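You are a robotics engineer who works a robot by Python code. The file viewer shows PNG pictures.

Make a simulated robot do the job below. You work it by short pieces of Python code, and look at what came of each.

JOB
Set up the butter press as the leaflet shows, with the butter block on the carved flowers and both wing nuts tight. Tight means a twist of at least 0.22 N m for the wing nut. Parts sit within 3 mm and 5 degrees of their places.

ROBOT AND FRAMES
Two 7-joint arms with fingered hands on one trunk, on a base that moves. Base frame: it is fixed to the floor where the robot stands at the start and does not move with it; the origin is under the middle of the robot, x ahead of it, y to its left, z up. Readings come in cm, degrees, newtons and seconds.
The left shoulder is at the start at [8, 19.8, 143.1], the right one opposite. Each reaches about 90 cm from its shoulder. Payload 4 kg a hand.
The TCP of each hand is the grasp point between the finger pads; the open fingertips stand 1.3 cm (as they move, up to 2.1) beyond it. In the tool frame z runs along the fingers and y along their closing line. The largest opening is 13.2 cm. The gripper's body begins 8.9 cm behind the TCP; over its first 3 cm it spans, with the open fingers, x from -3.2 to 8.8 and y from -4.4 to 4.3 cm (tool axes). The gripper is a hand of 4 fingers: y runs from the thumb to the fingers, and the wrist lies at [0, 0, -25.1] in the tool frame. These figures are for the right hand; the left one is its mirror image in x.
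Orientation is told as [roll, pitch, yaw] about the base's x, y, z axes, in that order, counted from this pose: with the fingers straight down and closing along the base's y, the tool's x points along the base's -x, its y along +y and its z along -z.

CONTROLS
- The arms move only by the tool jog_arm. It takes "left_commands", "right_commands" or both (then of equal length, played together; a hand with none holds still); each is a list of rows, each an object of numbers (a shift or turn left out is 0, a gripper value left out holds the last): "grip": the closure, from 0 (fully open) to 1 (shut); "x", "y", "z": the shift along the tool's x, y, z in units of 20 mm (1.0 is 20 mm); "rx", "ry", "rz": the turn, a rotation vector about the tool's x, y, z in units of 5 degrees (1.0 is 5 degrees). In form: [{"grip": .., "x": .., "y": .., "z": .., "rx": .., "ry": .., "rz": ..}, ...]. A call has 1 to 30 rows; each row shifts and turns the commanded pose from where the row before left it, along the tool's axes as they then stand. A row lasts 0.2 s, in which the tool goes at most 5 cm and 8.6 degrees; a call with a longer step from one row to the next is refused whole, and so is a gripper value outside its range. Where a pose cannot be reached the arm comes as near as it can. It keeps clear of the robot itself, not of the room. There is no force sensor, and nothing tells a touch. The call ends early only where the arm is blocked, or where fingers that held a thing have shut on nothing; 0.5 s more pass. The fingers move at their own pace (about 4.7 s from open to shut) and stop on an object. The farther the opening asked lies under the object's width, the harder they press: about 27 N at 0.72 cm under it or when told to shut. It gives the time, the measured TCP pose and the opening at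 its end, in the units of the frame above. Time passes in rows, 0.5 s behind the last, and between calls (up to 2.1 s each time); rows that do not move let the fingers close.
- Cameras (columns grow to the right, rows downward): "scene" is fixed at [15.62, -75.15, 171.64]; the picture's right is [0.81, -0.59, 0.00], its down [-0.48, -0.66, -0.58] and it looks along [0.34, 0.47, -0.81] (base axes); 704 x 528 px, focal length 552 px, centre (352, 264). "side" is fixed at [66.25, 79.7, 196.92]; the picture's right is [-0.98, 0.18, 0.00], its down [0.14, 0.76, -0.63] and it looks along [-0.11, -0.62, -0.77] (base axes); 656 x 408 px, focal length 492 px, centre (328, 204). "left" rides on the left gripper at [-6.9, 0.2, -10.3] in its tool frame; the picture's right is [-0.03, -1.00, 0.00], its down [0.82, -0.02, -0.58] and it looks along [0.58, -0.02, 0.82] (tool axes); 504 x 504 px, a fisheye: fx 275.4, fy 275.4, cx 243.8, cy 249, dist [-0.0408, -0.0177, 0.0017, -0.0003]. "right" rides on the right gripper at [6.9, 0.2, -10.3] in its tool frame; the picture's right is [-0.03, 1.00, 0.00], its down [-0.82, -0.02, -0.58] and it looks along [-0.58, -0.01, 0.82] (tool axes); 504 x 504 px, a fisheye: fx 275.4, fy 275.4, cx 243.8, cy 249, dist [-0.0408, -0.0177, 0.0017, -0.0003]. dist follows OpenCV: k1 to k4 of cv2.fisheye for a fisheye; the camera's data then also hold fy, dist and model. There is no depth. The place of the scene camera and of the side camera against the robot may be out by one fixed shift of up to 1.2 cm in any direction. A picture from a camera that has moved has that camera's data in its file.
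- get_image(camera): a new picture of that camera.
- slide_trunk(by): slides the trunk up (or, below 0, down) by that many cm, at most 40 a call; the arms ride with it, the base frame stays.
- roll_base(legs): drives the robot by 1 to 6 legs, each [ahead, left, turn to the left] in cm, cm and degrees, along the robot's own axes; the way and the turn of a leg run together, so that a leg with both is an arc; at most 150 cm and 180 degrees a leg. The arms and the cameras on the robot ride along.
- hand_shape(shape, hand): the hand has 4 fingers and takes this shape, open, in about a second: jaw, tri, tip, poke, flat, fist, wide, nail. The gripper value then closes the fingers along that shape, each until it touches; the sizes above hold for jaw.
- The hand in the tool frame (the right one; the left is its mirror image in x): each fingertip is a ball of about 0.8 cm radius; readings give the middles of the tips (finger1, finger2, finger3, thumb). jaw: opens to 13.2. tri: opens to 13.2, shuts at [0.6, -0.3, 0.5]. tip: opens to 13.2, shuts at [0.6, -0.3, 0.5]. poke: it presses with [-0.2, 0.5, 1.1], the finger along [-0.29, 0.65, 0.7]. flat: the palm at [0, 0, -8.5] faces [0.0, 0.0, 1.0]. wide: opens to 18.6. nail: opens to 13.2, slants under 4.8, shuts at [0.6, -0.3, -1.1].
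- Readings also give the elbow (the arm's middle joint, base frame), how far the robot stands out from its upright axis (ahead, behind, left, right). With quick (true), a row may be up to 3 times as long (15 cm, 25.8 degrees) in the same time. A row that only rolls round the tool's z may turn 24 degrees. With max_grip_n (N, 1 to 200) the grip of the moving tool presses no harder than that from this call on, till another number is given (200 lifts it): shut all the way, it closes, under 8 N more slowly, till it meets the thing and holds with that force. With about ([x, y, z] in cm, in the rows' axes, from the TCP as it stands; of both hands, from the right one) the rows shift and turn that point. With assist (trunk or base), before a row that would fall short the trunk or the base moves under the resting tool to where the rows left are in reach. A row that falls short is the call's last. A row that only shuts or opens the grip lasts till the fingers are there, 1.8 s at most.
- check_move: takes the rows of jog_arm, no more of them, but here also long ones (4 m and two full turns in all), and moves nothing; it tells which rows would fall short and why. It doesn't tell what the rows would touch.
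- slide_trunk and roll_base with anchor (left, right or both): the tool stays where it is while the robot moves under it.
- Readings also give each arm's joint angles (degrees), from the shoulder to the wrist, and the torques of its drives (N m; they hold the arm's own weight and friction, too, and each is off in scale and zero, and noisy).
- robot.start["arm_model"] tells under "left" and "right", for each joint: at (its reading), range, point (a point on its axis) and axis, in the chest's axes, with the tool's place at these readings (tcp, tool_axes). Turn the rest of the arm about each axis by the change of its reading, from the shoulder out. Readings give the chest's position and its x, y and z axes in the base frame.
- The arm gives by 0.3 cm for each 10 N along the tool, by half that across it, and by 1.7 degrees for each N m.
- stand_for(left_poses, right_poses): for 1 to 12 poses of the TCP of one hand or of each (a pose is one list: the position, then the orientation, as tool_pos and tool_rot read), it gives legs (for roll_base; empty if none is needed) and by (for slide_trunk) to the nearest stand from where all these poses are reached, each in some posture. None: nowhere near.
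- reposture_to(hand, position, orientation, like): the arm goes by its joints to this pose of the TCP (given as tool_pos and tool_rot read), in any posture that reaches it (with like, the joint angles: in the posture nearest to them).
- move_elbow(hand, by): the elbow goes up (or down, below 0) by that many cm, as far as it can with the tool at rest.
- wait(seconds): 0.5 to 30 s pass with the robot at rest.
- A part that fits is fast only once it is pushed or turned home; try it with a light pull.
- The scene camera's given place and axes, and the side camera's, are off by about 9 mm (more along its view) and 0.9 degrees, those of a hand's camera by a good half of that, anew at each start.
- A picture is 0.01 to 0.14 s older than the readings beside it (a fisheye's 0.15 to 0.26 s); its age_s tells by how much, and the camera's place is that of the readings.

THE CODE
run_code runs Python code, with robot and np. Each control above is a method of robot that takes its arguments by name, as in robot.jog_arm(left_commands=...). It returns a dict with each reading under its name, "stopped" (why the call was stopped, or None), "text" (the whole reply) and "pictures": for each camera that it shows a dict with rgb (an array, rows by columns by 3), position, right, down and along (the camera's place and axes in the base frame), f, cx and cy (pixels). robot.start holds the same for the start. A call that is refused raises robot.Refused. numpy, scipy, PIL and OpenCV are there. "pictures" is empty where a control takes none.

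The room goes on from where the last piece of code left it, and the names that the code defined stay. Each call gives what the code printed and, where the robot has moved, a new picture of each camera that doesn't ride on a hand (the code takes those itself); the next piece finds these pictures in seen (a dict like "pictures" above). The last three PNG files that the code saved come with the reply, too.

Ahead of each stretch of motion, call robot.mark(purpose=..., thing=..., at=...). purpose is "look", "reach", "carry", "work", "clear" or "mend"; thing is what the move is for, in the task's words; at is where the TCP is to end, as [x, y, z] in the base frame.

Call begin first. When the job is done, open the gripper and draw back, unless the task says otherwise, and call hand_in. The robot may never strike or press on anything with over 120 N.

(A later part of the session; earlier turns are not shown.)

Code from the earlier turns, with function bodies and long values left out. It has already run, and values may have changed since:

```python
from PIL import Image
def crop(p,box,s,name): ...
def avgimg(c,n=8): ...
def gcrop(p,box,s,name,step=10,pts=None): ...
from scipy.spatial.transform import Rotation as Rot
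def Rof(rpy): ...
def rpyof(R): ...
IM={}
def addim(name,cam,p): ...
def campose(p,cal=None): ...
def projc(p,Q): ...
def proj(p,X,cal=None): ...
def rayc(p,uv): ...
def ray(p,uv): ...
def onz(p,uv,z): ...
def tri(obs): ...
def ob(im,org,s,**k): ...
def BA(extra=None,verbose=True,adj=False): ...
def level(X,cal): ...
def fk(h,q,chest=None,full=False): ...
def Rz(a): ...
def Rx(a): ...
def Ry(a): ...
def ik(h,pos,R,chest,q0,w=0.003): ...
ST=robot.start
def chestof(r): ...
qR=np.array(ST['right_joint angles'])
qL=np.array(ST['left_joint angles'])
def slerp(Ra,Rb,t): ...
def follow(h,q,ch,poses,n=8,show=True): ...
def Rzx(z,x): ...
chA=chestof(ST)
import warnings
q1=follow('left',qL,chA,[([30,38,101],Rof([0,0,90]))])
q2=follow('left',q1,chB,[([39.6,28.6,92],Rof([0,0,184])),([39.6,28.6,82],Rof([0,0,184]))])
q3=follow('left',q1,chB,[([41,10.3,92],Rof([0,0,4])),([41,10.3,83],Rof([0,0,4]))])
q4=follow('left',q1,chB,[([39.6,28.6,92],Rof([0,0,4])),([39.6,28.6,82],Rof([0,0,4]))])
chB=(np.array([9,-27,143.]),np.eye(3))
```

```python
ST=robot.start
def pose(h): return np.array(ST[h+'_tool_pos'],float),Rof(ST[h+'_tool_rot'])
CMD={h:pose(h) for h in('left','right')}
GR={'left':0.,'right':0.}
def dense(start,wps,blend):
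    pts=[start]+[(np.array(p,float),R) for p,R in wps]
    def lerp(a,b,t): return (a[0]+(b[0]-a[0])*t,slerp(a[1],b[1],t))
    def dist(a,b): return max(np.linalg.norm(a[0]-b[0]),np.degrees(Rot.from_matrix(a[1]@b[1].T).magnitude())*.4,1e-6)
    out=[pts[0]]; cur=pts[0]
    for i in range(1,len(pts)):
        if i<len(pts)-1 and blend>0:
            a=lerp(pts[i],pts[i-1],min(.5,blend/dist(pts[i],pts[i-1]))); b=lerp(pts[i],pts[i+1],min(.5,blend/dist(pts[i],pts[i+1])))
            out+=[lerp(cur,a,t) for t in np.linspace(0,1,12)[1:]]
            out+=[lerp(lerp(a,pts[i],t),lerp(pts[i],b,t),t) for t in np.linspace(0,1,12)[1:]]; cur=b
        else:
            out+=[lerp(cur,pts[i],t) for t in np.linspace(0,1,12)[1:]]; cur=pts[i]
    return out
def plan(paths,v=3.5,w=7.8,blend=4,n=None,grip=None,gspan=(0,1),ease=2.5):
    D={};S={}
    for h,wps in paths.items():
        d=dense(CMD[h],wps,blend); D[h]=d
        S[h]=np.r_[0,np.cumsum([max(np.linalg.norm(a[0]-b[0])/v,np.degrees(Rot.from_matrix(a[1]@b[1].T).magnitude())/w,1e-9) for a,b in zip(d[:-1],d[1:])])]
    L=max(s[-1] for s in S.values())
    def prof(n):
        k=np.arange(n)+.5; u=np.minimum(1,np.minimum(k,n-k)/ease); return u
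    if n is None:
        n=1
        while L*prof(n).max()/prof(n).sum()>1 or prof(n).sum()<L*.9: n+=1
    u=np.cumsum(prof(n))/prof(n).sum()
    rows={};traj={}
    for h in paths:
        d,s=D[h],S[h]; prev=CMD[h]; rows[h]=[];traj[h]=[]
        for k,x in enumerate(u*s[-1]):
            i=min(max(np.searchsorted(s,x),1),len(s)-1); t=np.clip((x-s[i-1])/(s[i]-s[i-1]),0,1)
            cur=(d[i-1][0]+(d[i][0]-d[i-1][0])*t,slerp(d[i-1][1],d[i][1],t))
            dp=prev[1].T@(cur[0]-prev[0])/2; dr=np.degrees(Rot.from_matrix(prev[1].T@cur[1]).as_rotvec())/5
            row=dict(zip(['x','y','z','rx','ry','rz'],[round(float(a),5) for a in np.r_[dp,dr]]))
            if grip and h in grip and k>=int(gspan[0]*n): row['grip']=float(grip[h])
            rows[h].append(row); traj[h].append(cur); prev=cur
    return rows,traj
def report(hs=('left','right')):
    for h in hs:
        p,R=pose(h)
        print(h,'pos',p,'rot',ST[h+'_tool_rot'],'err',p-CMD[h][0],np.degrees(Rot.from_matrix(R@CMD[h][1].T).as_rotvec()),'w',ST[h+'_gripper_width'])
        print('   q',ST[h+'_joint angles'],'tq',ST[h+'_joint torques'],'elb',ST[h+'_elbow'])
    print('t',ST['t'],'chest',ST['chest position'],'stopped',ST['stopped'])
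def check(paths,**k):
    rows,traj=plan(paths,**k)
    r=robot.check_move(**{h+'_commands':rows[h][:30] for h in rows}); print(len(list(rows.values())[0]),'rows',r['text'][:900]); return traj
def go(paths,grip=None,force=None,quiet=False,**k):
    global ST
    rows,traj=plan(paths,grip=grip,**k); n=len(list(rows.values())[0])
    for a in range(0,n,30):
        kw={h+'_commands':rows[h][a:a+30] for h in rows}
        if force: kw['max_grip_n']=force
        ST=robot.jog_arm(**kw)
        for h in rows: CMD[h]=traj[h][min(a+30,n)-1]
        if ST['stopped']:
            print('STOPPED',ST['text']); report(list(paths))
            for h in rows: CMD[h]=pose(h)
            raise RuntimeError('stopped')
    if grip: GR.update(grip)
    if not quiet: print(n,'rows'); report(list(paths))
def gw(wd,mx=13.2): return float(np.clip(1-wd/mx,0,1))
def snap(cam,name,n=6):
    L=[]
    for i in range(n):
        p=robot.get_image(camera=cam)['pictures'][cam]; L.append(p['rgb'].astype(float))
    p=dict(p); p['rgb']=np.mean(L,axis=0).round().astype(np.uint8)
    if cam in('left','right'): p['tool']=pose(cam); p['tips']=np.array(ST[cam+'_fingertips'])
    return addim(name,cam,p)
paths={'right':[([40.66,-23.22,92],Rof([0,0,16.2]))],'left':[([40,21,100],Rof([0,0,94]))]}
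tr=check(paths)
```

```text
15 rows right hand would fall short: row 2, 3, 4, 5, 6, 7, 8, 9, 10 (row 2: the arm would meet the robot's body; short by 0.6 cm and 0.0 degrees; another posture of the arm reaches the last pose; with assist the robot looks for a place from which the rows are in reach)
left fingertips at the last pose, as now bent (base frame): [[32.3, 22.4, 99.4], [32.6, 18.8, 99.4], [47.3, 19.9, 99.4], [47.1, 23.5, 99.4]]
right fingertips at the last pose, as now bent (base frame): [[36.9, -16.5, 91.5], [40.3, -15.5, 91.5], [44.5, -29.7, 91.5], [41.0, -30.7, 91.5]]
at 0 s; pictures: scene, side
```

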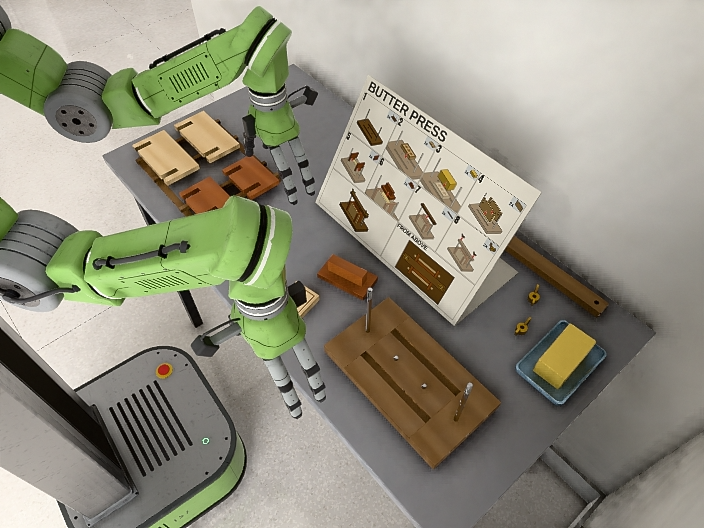

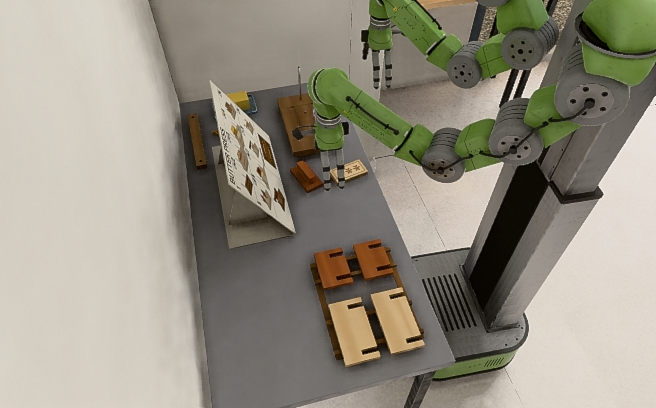

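```python
paths={'right':[([39,-37,100],Rof([0,0,8])),([40.66,-23.22,92],Rof([0,0,16.2]))],'left':[([45,21,99],Rof([0,0,94]))]}
rows,traj=plan(paths,blend=7)
r=robot.check_move(**{h+'_commands':rows[h] for h in rows}); print(r.keys()); print(r['text'])
if 'fall short' not in r['text']:
    robot.mark(purpose='reach',thing='carved flower plate',at=[40.66,-23.22,92])
    go(paths,blend=7,grip={'right':gw(8.0)})
    p=snap('right','r1'); crop(p,(0,0,504,504),2.5,'a.png'); print(ST['right_fingertips'])
    p=snap('left','l1'); crop(p,(0,0,504,504),2.5,'b.png')
```

```text
dict_keys(['stopped', 'text', 'every row is in reach', 'left fingertips at the last pose, as now bent (base frame)', 'right fingertips at the last pose, as now bent (base frame)', 'pictures'])
every row is in reach
left fingertips at the last pose, as now bent (base frame): [[37.4, 22.4, 98.4], [37.6, 18.8, 98.4], [52.4, 19.9, 98.4], [52.1, 23.4, 98.4]]
right fingertips at the last pose, as now bent (base frame): [[36.8, -16.5, 91.5], [40.3, -15.5, 91.5], [44.4, -29.7, 91.5], [41.0, -30.7, 91.5]]
15 rows
right pos [ 40.5  -23.15  91.98] rot [-0.1, -0.1, 16.2] err [-0.16  0.07 -0.02] [-0.07 -0.12 -0.  ] w 7.88
   q [6.0, -25.6, 46.1, 82.9, 133.3, 129.6, 21.1] tq [0.7, 5.13, 10.81, 5.75, -0.01, 0.2, 0.16] elb [9.93, -19.97, 113.63]
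left pos [44.97 21.1  99.  ] rot [-0.2, 0.1, 94.2] err [-0.03  0.1   0.  ] [-0.09 -0.21  0.2 ] w 13.19
   q [2.2, -14.9, 45.8, 84.3, 115.3, 153.7, -62.9] tq [0.54, 8.57, 10.82, 6.42, -0.02, 0.13, -0.13] elb [15.4, 19.78, 114.29]
t 4.3 chest [0.19, 0.06, 143.12] stopped None
[[1.81, 4.84, 0.48], [-1.83, 4.8, 0.52], [-1.84, -4.71, 0.48], [1.77, -4.84, 0.5]]
at 4 s; pictures: scene, side, a.png, b.png
```

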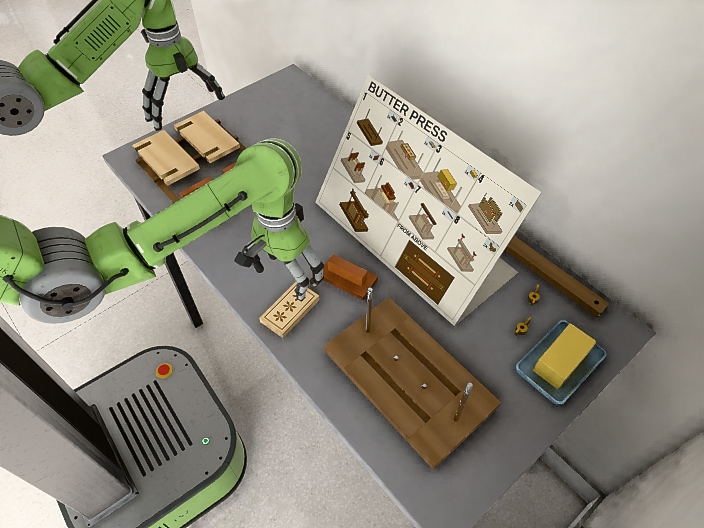

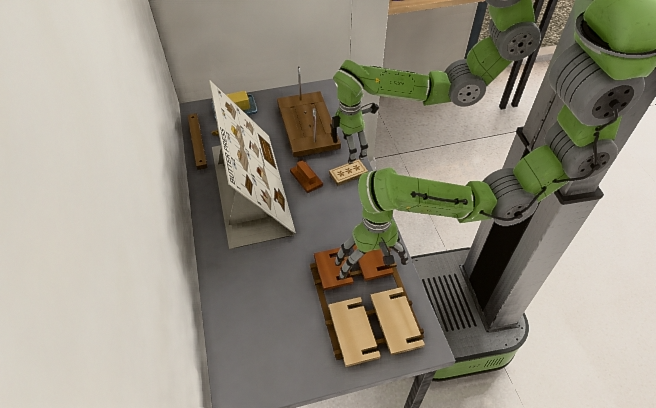

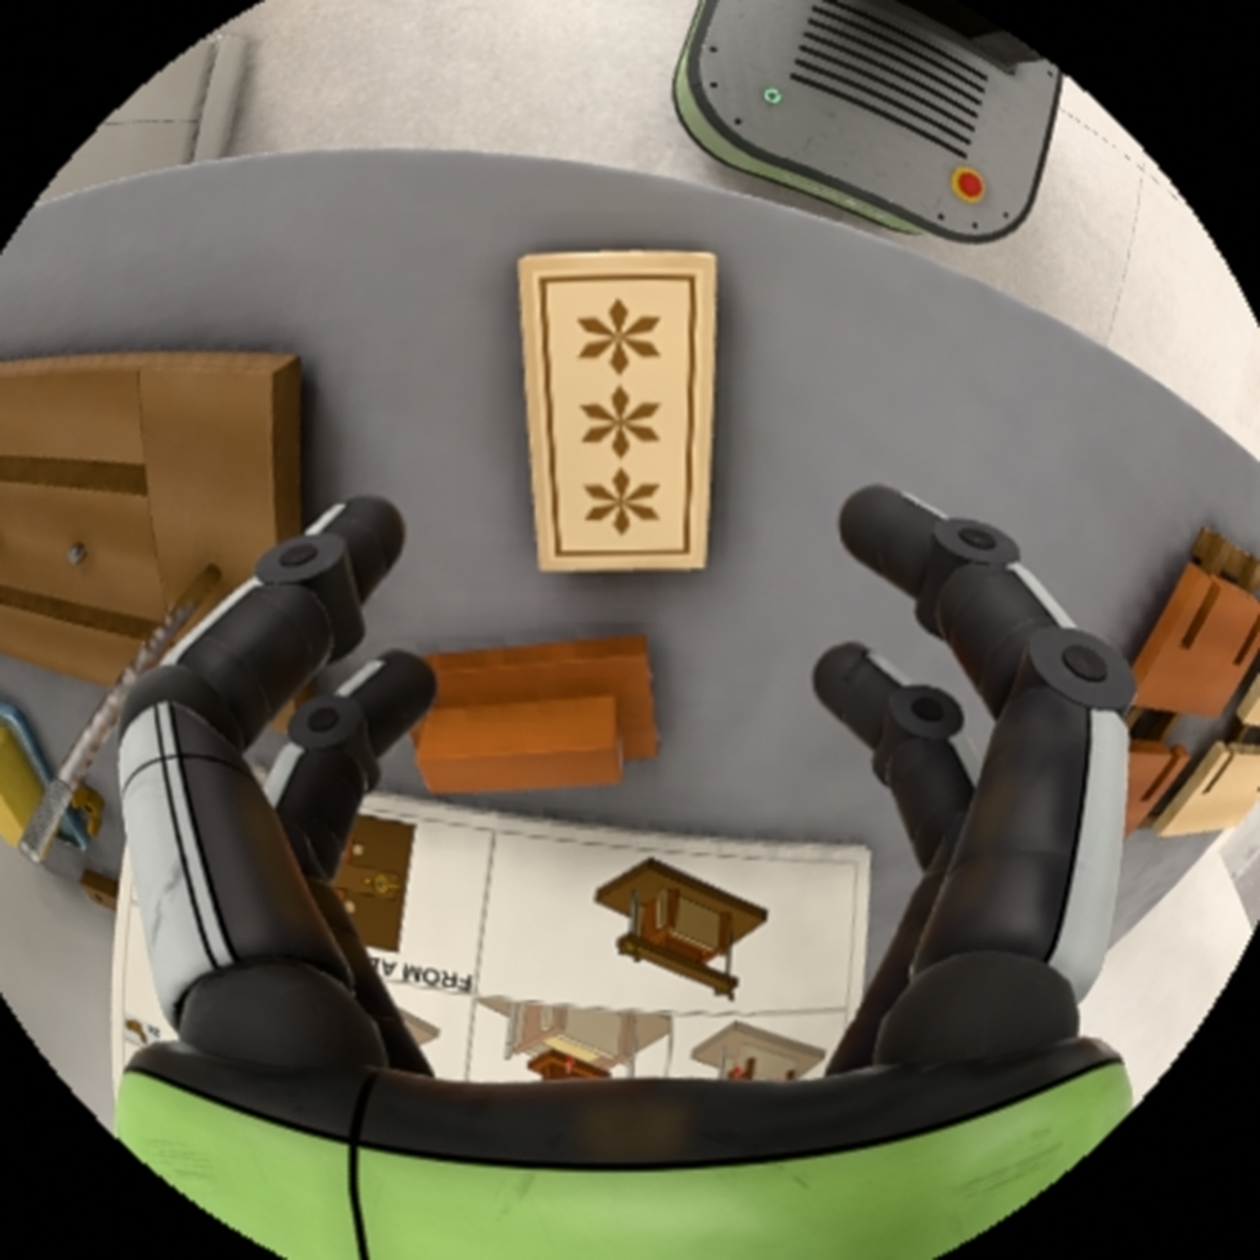

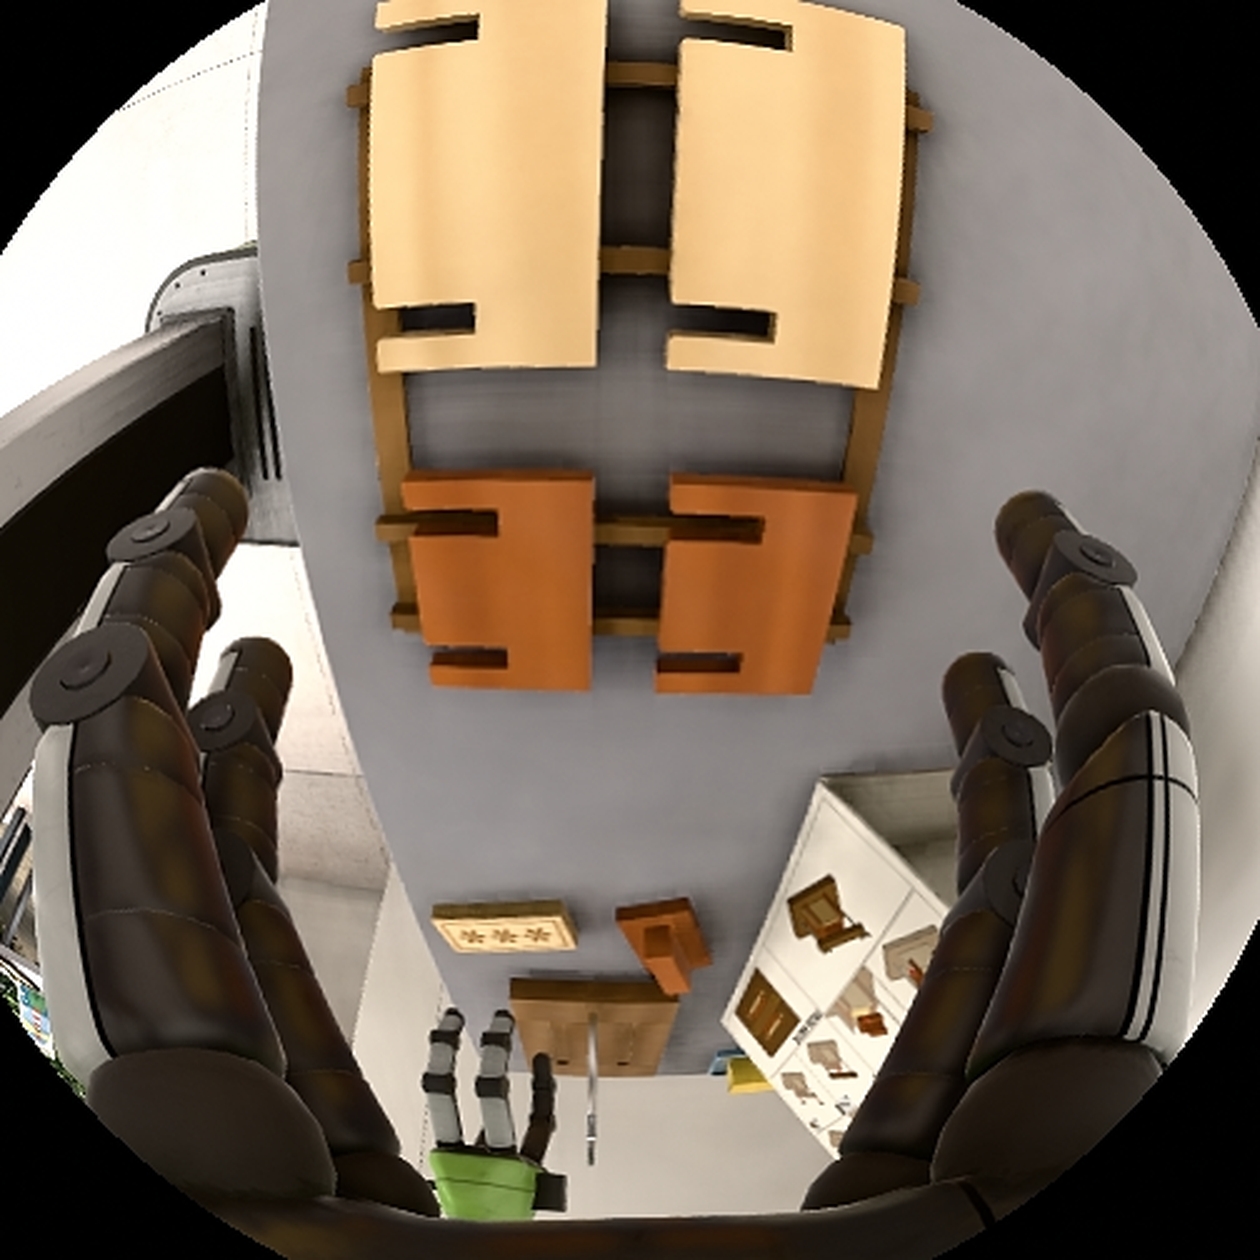

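```python
gcrop(IM['r1'],(0,90,300,360),5,'a.png')
gcrop(IM['l1'],(130,0,390,290),5,'b.png')
def tipw(p): return p['tool'][0]+p['tips']@p['tool'][1].T
def circ(p,c,r,n=40):
    t,R=campose(p); d=c-t; L=np.linalg.norm(d); d/=L; a=np.cross(d,[.3,.5,.8]);a/=np.linalg.norm(a);b=np.cross(d,a)
    rr=r*np.sqrt(1-(r/L)**2); cc=c-d*r*r/L
    return proj(p,np.array([cc+rr*(np.cos(x)*a+np.sin(x)*b) for x in np.linspace(0,2*np.pi,n,endpoint=False)]))
p=IM['r1']
gcrop(p,(110,180,390,300),5,'c.png',pts=np.vstack([circ(p,c,.8) for c in tipw(p)]))
```

```text
at 4 s; pictures: a.png, b.png, c.png
```

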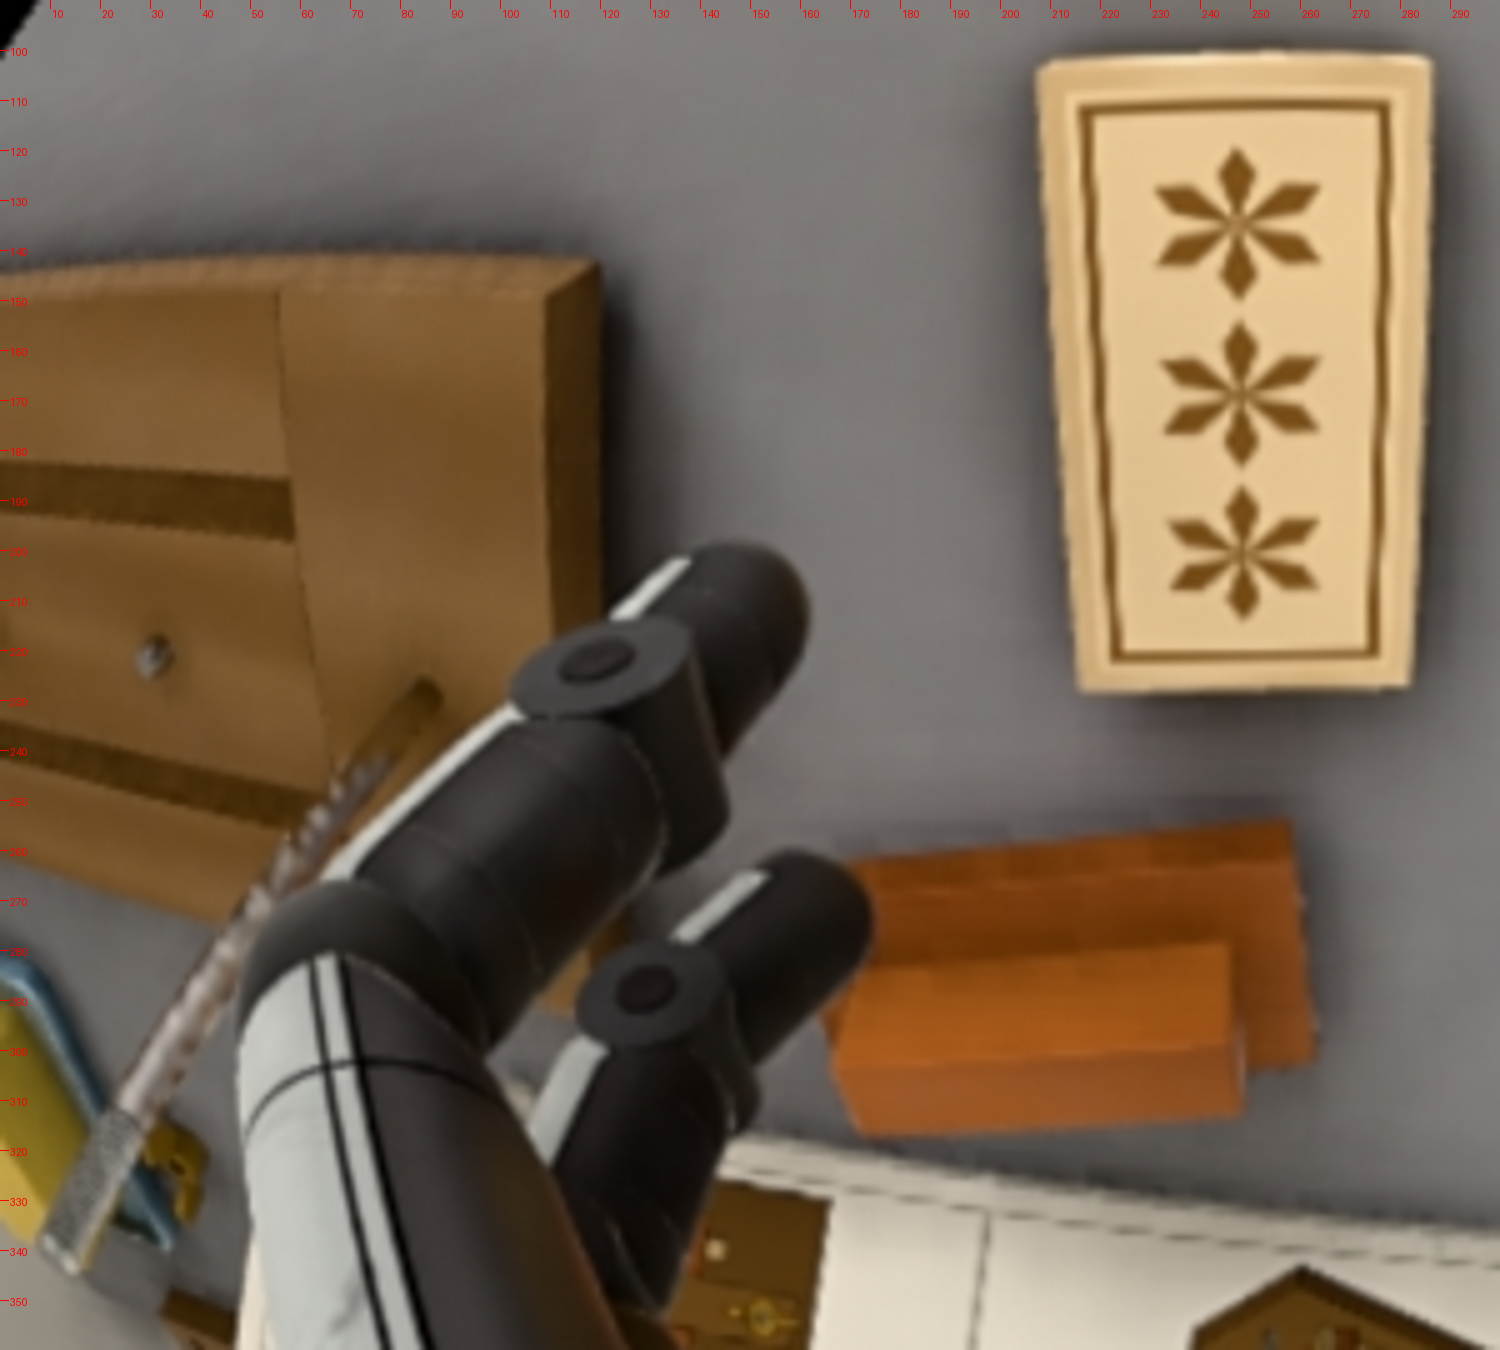

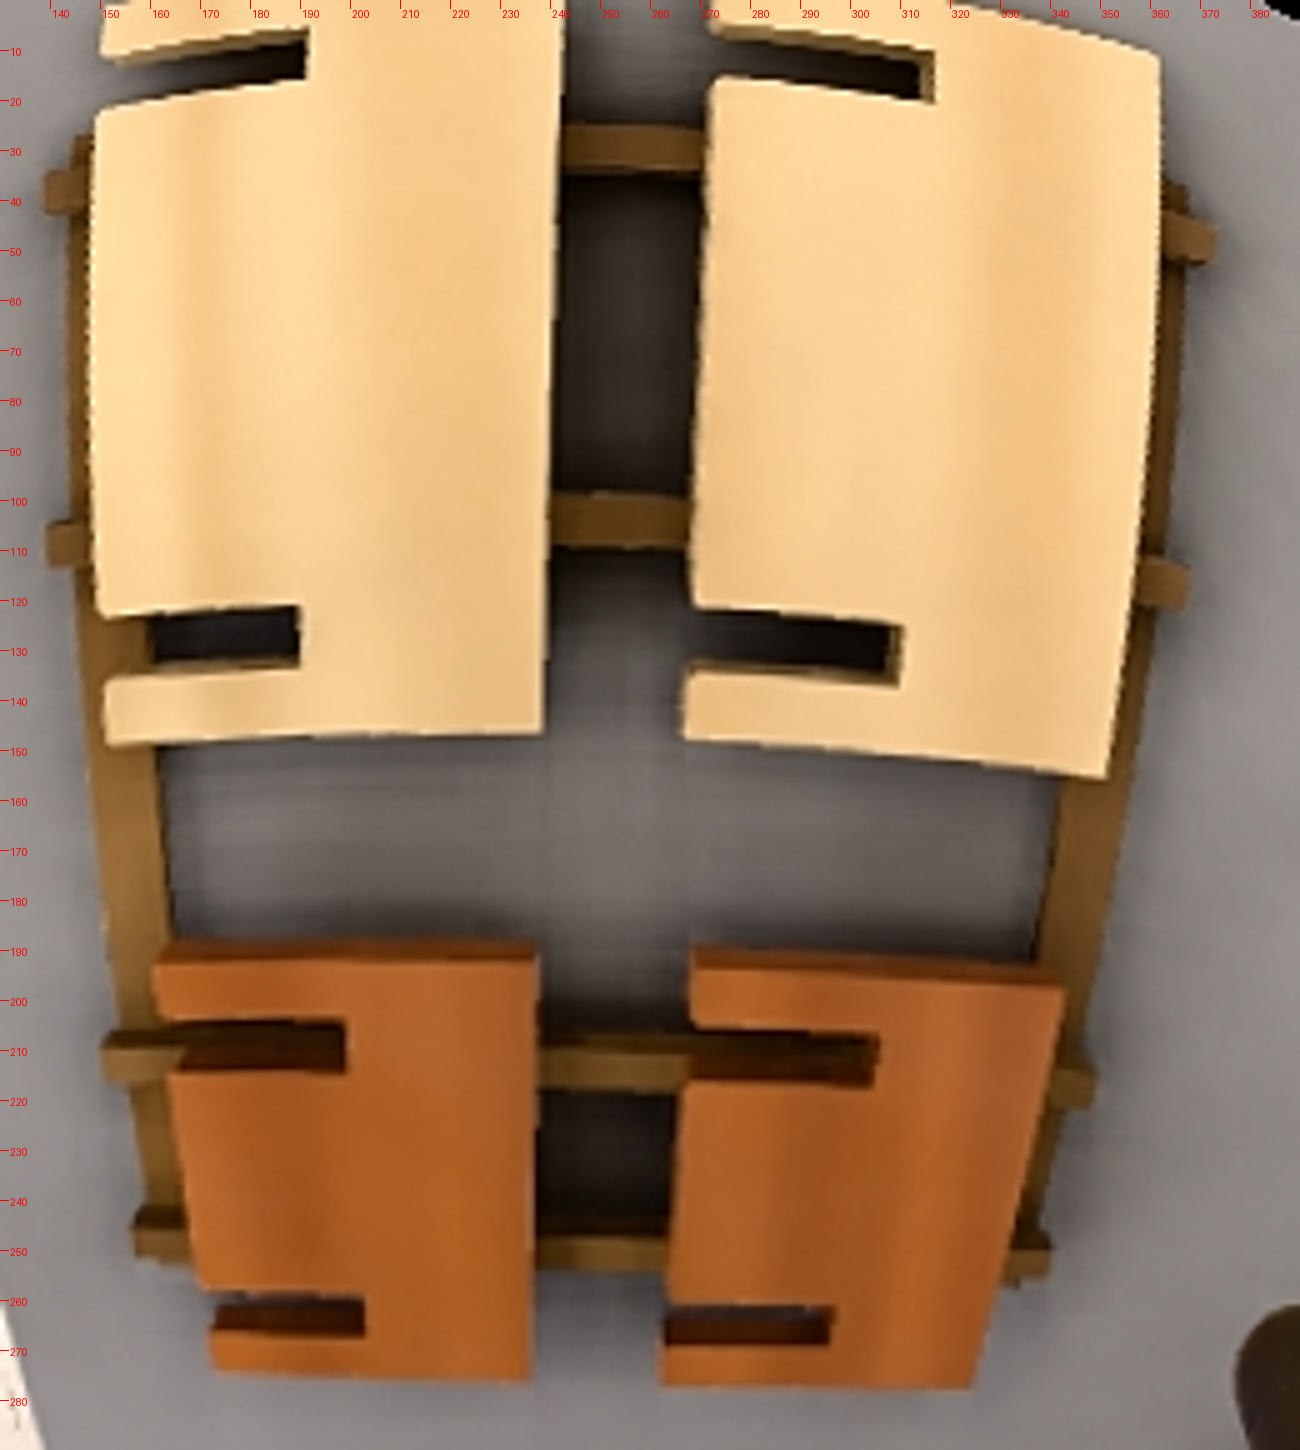

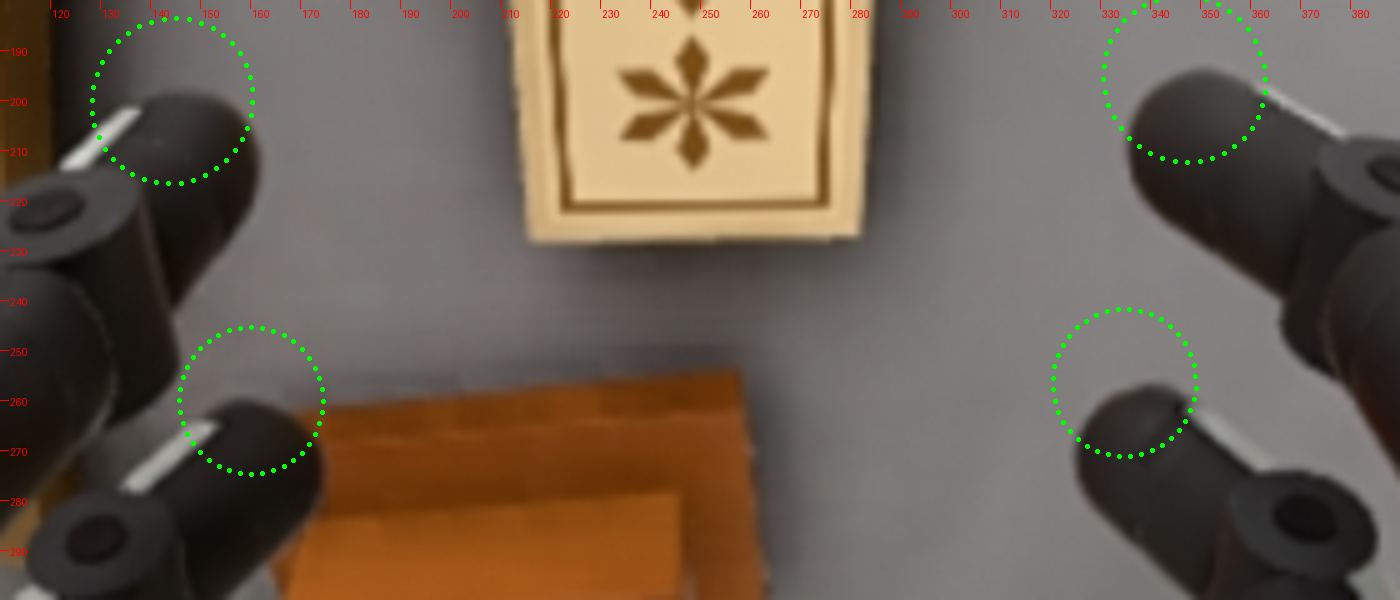

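```python
ob('r1',(0,90),5,flN=(1238,225),flM=(1241,395),flF=(1243,554),plFR=(1078,692),plFL=(1411,688),plNR=(1035,72),plNL=(1434,66),bNL=(545,294),bNLb=(600,259),gNLn=(290,480),gNLf=(296,543),pinL=(152,659),rodLb=(424,697),rodLt=(60,1252),
   foNL=(1296,857),foFL=(1317,1063),fhNL=(1240,1042),fhFL=(1244,1113),fhNR=(830,1066),fhFR=(858,1138),foNLb=(1290,819))
ob('r1',(0,0),2.5,leafL=(870,847))
ob('right0',(110,170),5,bNLb=(970,268))
ob('l1',(130,0),5,L2s1=(309,27),L2s2=(308,78),L2s3=(301,603),L2s4=(301,668),L2NR=(107,746),L2FR=(543,733),L1s1=(936,51),L1s2=(936,104),L1s3=(904,624),L1s4=(900,687),L1NR=(682,738),L1FR=(1107,779),L1FL=(1160,55),
   E2NL=(153,964),E2FL=(539,960),E2FR=(532,1383),E2NR=(212,1373),E2s1=(346,1018),E2s2=(348,1073),E2s3=(364,1294),E2s4=(366,1337),E1NL=(691,966),E1FL=(1065,989),E1FR=(973,1389),E1NR=(661,1386),E1s1=(880,1036),E1s2=(873,1089),E1s3=(836,1306),E1s4=(829,1346))
ob('l1',(0,0),2.5,flN=(473,936),flM=(506,935),flF=(539,935),leafL=(818,777),leafR=(721,1022))
for c in('left','right'):
    IM[c+'0']['tool']=(np.array(robot.start[c+'_tool_pos']),Rof(robot.start[c+'_tool_rot'])); IM[c+'0']['tips']=np.array(robot.start[c+'_fingertips'])
X=BA(level,adj=True)
p=IM['r1']
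gcrop(p,(110,180,390,300),5,'c.png',pts=np.vstack([circ(p,c,.8) for c in tipw(p)]))
p=IM['l1']
gcrop(p,(40,170,460,300),3.5,'b.png',pts=np.vstack([circ(p,c,.8) for c in tipw(p)]))
```

```text
scene [ 0.71 -0.66 -1.01  0.63  0.35  0.28] +- [0.29 0.32 0.4  0.13 0.13 0.15]
side [ 0.39  0.44  0.46 -0.38  0.    0.02] +- [0.41 0.38 0.48 0.14 0.17 0.16]
left [-0.23 -0.07  0.83 -0.25 -0.33 -0.24] +- [0.1  0.18 0.24 0.11 0.12 0.14]
right [-0.41  0.03 -0.66 -0.    0.02 -0.29] +- [0.13 0.18 0.25 0.14 0.13 0.14]
E1FL [55.38 17.09 83.16] {'left0': 0.1, 'side0': 0.8, 'l1': 0.2}
E1FR [56.24  5.94 83.17] {'left0': 0.4, 'scene0': 0.4, 'side0': 0.4, 'l1': 0.4}
E1NL [47.4  16.48 83.14] {'left0': 0.3, 'scene0': 0.5, 'side0': 0.7, 'l1': 0.6}
E1NR [48.32  5.32 83.14] {'left0': 0.2, 'scene0': 1.3, 'side0': 0.6, 'l1': 0.5}
E1s1 [51.56 15.43 83.16] {'left0': 0.4, 'scene0': 0.1, 'side0': 0.3, 'l1': 0.1}
E1s2 [51.65 14.19 83.16] {'left0': 0.2, 'scene0': 0.8, 'side0': 0.6, 'l1': 0.4}
E1s3 [52.11  8.23 83.16] {'left0': 0.2, 'scene0': 0.5, 'side0': 0.3, 'l1': 0.2}
E1s4 [52.2   6.98 83.15] {'left0': 0.3, 'scene0': 0.2, 'side0': 0.3, 'l1': 0.1}
E2FL [44.24 16.29 83.15] {'left0': 0.3, 'scene0': 0.5, 'side0': 0.8, 'l1': 0.5}
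E2FR [45.07  5.08 83.14] {'left0': 0.3, 'side0': 0.3, 'l1': 0.2}
E2NL [36.25 15.66 83.16] {'scene0': 0.2, 'side0': 0.3, 'l1': 0.1}
E2NR [37.06  4.62 83.17] {'left0': 0.3, 'side0': 0.5, 'l1': 0.6}
E2s1 [40.41 14.64 83.15] {'scene0': 0.3, 'side0': 0.4, 'l1': 0.3}
E2s2 [40.47 13.4  83.16] {'scene0': 0.4, 'side0': 0.4, 'l1': 0.3}
E2s3 [40.9   7.44 83.16] {'left0': 0.1, 'side0': 0.5, 'l1': 0.2}
E2s4 [40.98  6.15 83.15] {'left0': 0.1, 'side0': 0.4, 'l1': 0.2}
L1FL [53.94 38.08 83.15] {'scene0': 0.2, 'side0': 0.1, 'l1': 0.0}
L1FR [55.11 21.88 83.16] {'left0': 0.3, 'scene0': 0.2, 'side0': 0.4, 'l1': 0.2}
L1NL [45.48 37.32 83.15] {'scene0': 0.4, 'side0': 0.3}
L1NR [46.54 21.29 83.17] {'left0': 0.9, 'scene0': 1.1, 'side0': 0.5, 'l1': 0.3}
L1s1 [49.52 36.35 83.16] {'scene0': 0.3, 'side0': 0.5, 'l1': 0.3}
L1s2 [49.61 35.12 83.16] {'scene0': 0.3, 'side0': 0.5, 'l1': 0.2}
L1s3 [50.38 24.17 83.15] {'left0': 0.2, 'scene0': 0.3, 'side0': 0.2, 'l1': 0.1}
L1s4 [50.47 22.93 83.16] {'left0': 0.4, 'scene0': 0.4, 'side0': 0.7, 'l1': 0.4}
L2FL [42.66 37.12 83.16] {'scene0': 0.2, 'side0': 0.2}
L2FR [43.95 21.09 83.15] {'left0': 0.5, 'scene0': 0.3, 'side0': 0.2, 'l1': 0.3}
L2NL [34.23 36.42 83.16] {'scene0': 0.3, 'side0': 0.3}
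L2NR [35.42 20.42 83.15] {'scene0': 1.1, 'side0': 0.4, 'l1': 0.3}
L2s1 [38.3  35.5  83.16] {'scene0': 0.3, 'side0': 0.4, 'l1': 0.2}
L2s2 [38.4  34.33 83.15] {'scene0': 1.1, 'side0': 0.4, 'l1': 0.5}
L2s3 [39.21 23.36 83.16] {'left0': 0.2, 'scene0': 0.0, 'side0': 0.4, 'l1': 0.2}
L2s4 [39.27 22.11 83.17] {'left0': 0.2, 'scene0': 0.3, 'side0': 0.3, 'l1': 0.3}
bFL [ 56.46 -33.47  83.29] {'scene0': 0.4, 'right0': 0.1, 'left0': 0.2, 'side0': 0.2}
bFLb [ 56.41 -33.3   81.26] {'left0': 0.1, 'side0': 0.1}
bFR [ 58.44 -61.44  83.29] {'scene0': 0.3, 'right0': 0.3, 'side0': 0.4}
bNL [ 40.46 -34.63  83.29] {'scene0': 0.7, 'right0': 0.3, 'r1': 0.1}
bNLb [ 40.42 -34.6   81.14] {'r1': 0.1, 'right0': 0.1}
bNR [ 42.47 -62.37  83.3 ] {'scene0': 0.6, 'right0': 0.6}
barR [ 88.42 -57.93  82.36] {'scene0': 0.1, 'right0': 0.1, 'side0': 0.2}
buFL [ 78.52 -58.54  85.39] {'scene0': 0.3, 'right0': 0.4}
buFR [ 79.5  -63.81  85.27] {'scene0': 0.4, 'right0': 0.6}
buNL [ 68.29 -60.18  85.33] {'scene0': 0.8, 'right0': 0.6, 'side0': 0.8}
buNR [ 68.92 -65.07  85.44] {'scene0': 0.2, 'right0': 0.6, 'side0': 0.4}
fhFL [ 53.26 -19.73  84.85] {'left0': 0.1, 'side0': 0.6, 'r1': 0.2}
fhFR [ 56.17 -27.08  84.99] {'scene0': 0.6, 'right0': 0.4, 'left0': 0.6, 'side0': 1.2, 'r1': 0.6}
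fhNL [ 51.22 -20.46  84.96] {'scene0': 1.0, 'left0': 0.7, 'side0': 0.5, 'r1': 1.1}
fhNR [ 54.22 -27.88  84.89] {'scene0': 0.9, 'left0': 0.3, 'side0': 0.7, 'r1': 0.1}
flF [ 42.98 -22.54  82.16] {'right0': 0.1, 'left0': 0.2, 'r1': 0.2, 'l1': 0.3}
flM [ 40.29 -23.32  82.15] {'right0': 0.1, 'left0': 0.2, 'side0': 0.1, 'r1': 0.2, 'l1': 0.5}
flN [ 37.59 -24.11  82.15] {'right0': 0.3, 'left0': 0.2, 'side0': 0.1, 'r1': 0.0, 'l1': 0.3}
foFL [ 54.41 -17.68  81.92] {'left0': 0.3, 'side0': 0.7, 'r1': 0.1}
foFR [ 58.39 -27.74  81.73] {'scene0': 0.5, 'left0': 0.4, 'side0': 0.1}
foNL [ 49.01 -19.84  81.95] {'scene0': 0.6, 'left0': 0.6, 'side0': 0.3, 'r1': 0.3}
foNR [ 53.15 -29.78  82.01] {'scene0': 0.7, 'left0': 0.4}
gFLf [ 53.09 -39.64  83.31] {'scene0': 0.7, 'right0': 0.3, 'left0': 0.3}
gFLn [ 51.85 -39.72  83.31] {'scene0': 0.4, 'right0': 0.2, 'left0': 0.2}
gFRf [ 54.28 -56.03  83.3 ] {'scene0': 0.3, 'right0': 0.3}
gFRn [ 53.06 -56.08  83.29] {'scene0': 0.2, 'right0': 0.3}
gNLf [ 45.88 -40.09  83.29] {'scene0': 0.5, 'right0': 0.5, 'left0': 0.2, 'r1': 0.5}
gNLn [ 44.64 -40.2   83.3 ] {'scene0': 0.1, 'right0': 0.4, 'left0': 0.4, 'r1': 0.4}
gNRf [ 46.97 -56.42  83.3 ] {'scene0': 0.4, 'right0': 0.4}
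gNRn [ 45.79 -56.52  83.29] {'scene0': 0.4, 'right0': 0.4}
leafL [60.03 -2.88 80.96] {'left0': 0.0, 'scene0': 0.2, 'side0': 1.0, 'r1': 0.2, 'l1': 0.6}
leafR [ 63.33 -44.97  81.06] {'scene0': 0.5, 'right0': 1.2, 'side0': 0.3, 'l1': 0.6}
leafTL [ 75.27  -1.7  107.01] {'scene0': 0.3, 'side0': 0.3}
leafTR [ 78.49 -43.65 107.13] {'scene0': 0.1, 'side0': 0.1}
nut1 [ 80.34 -49.69  81.35] {'scene0': 0.9, 'right0': 1.0}
nut2 [ 73.48 -52.97  80.95] {'scene0': 0.7, 'right0': 0.8}
pinL [ 49.19 -44.52  83.7 ] {'scene0': 0.3, 'right0': 0.6, 'left0': 0.2, 'r1': 0.2}
pinR [ 49.76 -51.53  83.66] {'scene0': 0.4, 'right0': 0.3, 'side0': 0.3}
plFL [ 44.65 -19.03  82.18] {'left0': 0.4, 'r1': 0.3}
plFR [ 46.27 -24.62  82.17] {'scene0': 0.1, 'right0': 0.7, 'left0': 0.1, 'side0': 0.8, 'r1': 0.4}
plNL [ 34.32 -22.02  82.17] {'left0': 0.1, 'side0': 0.7, 'r1': 0.1}
plNR [ 35.95 -27.63  82.17] {'right0': 0.7, 'left0': 0.4, 'side0': 0.2, 'r1': 0.1}
rodLb [ 48.68 -37.06  83.41] {'scene0': 0.4, 'right0': 0.2, 'left0': 0.2, 'r1': 0.0}
rodLt [ 48.69 -37.06  96.96] {'scene0': 0.9, 'right0': 0.4, 'r1': 0.1}
rodRb [ 50.3  -59.06  83.25] {'scene0': 0.3, 'right0': 0.3, 'side0': 0.0}
rodRt [ 50.25 -58.98  97.13] {'scene0': 0.0, 'side0': 0.1}
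at 4 s; pictures: c.png, b.png
```

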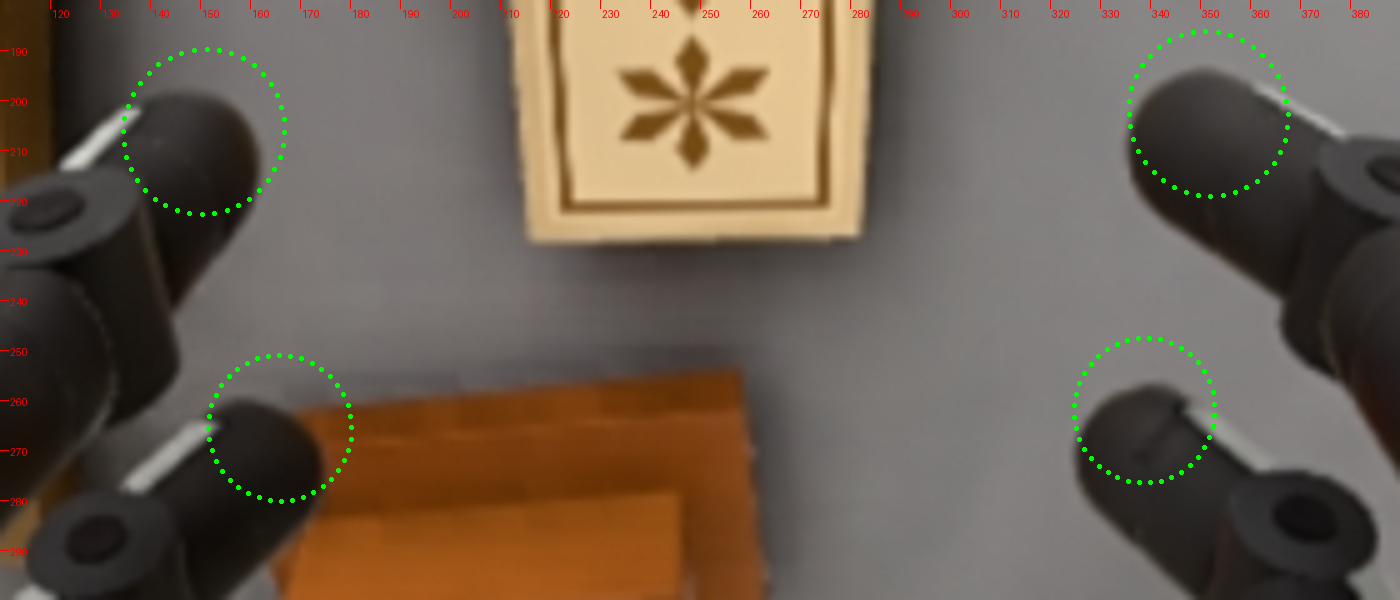

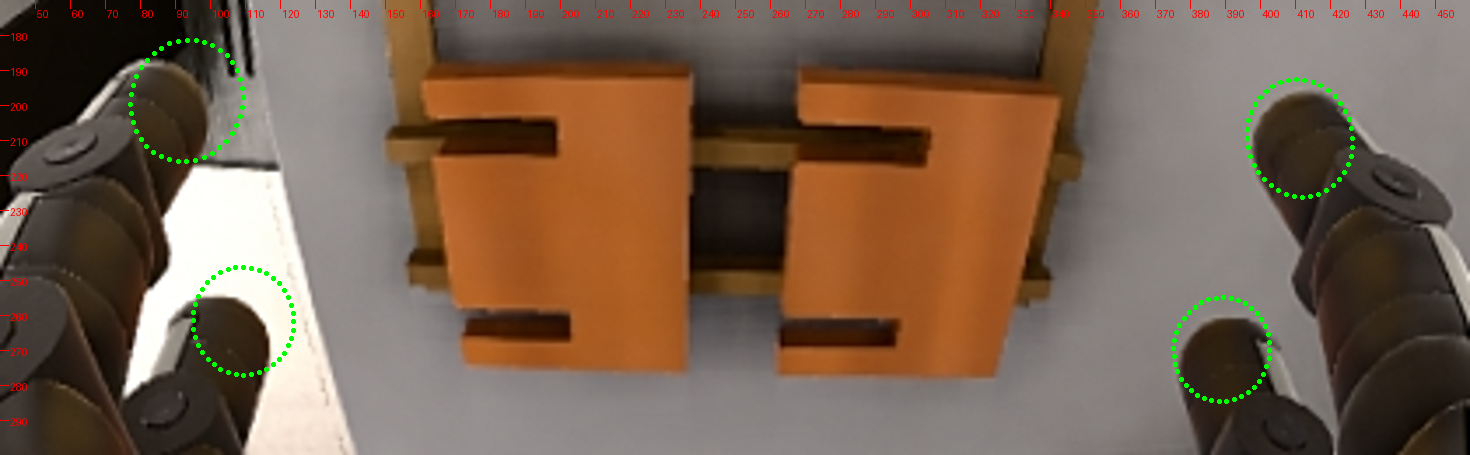

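```python
def bright(p,g=0.6):
    return (255*(p['rgb']/255.)**g).astype(np.uint8)
def stack(ims,name):
    W=max(i.width for i in ims);H=sum(i.height for i in ims); o=Image.new('RGB',(W,H));y=0
    for i in ims: o.paste(i,(0,y)); y+=i.height
    o.save(name)
def hstack(ims,name):
    H=max(i.height for i in ims);W=sum(i.width for i in ims); o=Image.new('RGB',(W,H));x=0
    for i in ims: o.paste(i,(x,0)); x+=i.width
    o.save(name); return o
for n,f,b1,b2 in[('right0','a.png',(50,185,150,305),(360,185,460,305)),('left0','b.png',(30,180,130,305),(365,180,465,305)),('r1','c.png',(90,185,190,305),(315,185,415,305))]:
    hstack([gcrop(bright(IM[n]),b,7,'/tmp/t.jpg') for b in(b1,b2)],f)
```

```text
at 4 s; pictures: a.png, b.png, c.png
```

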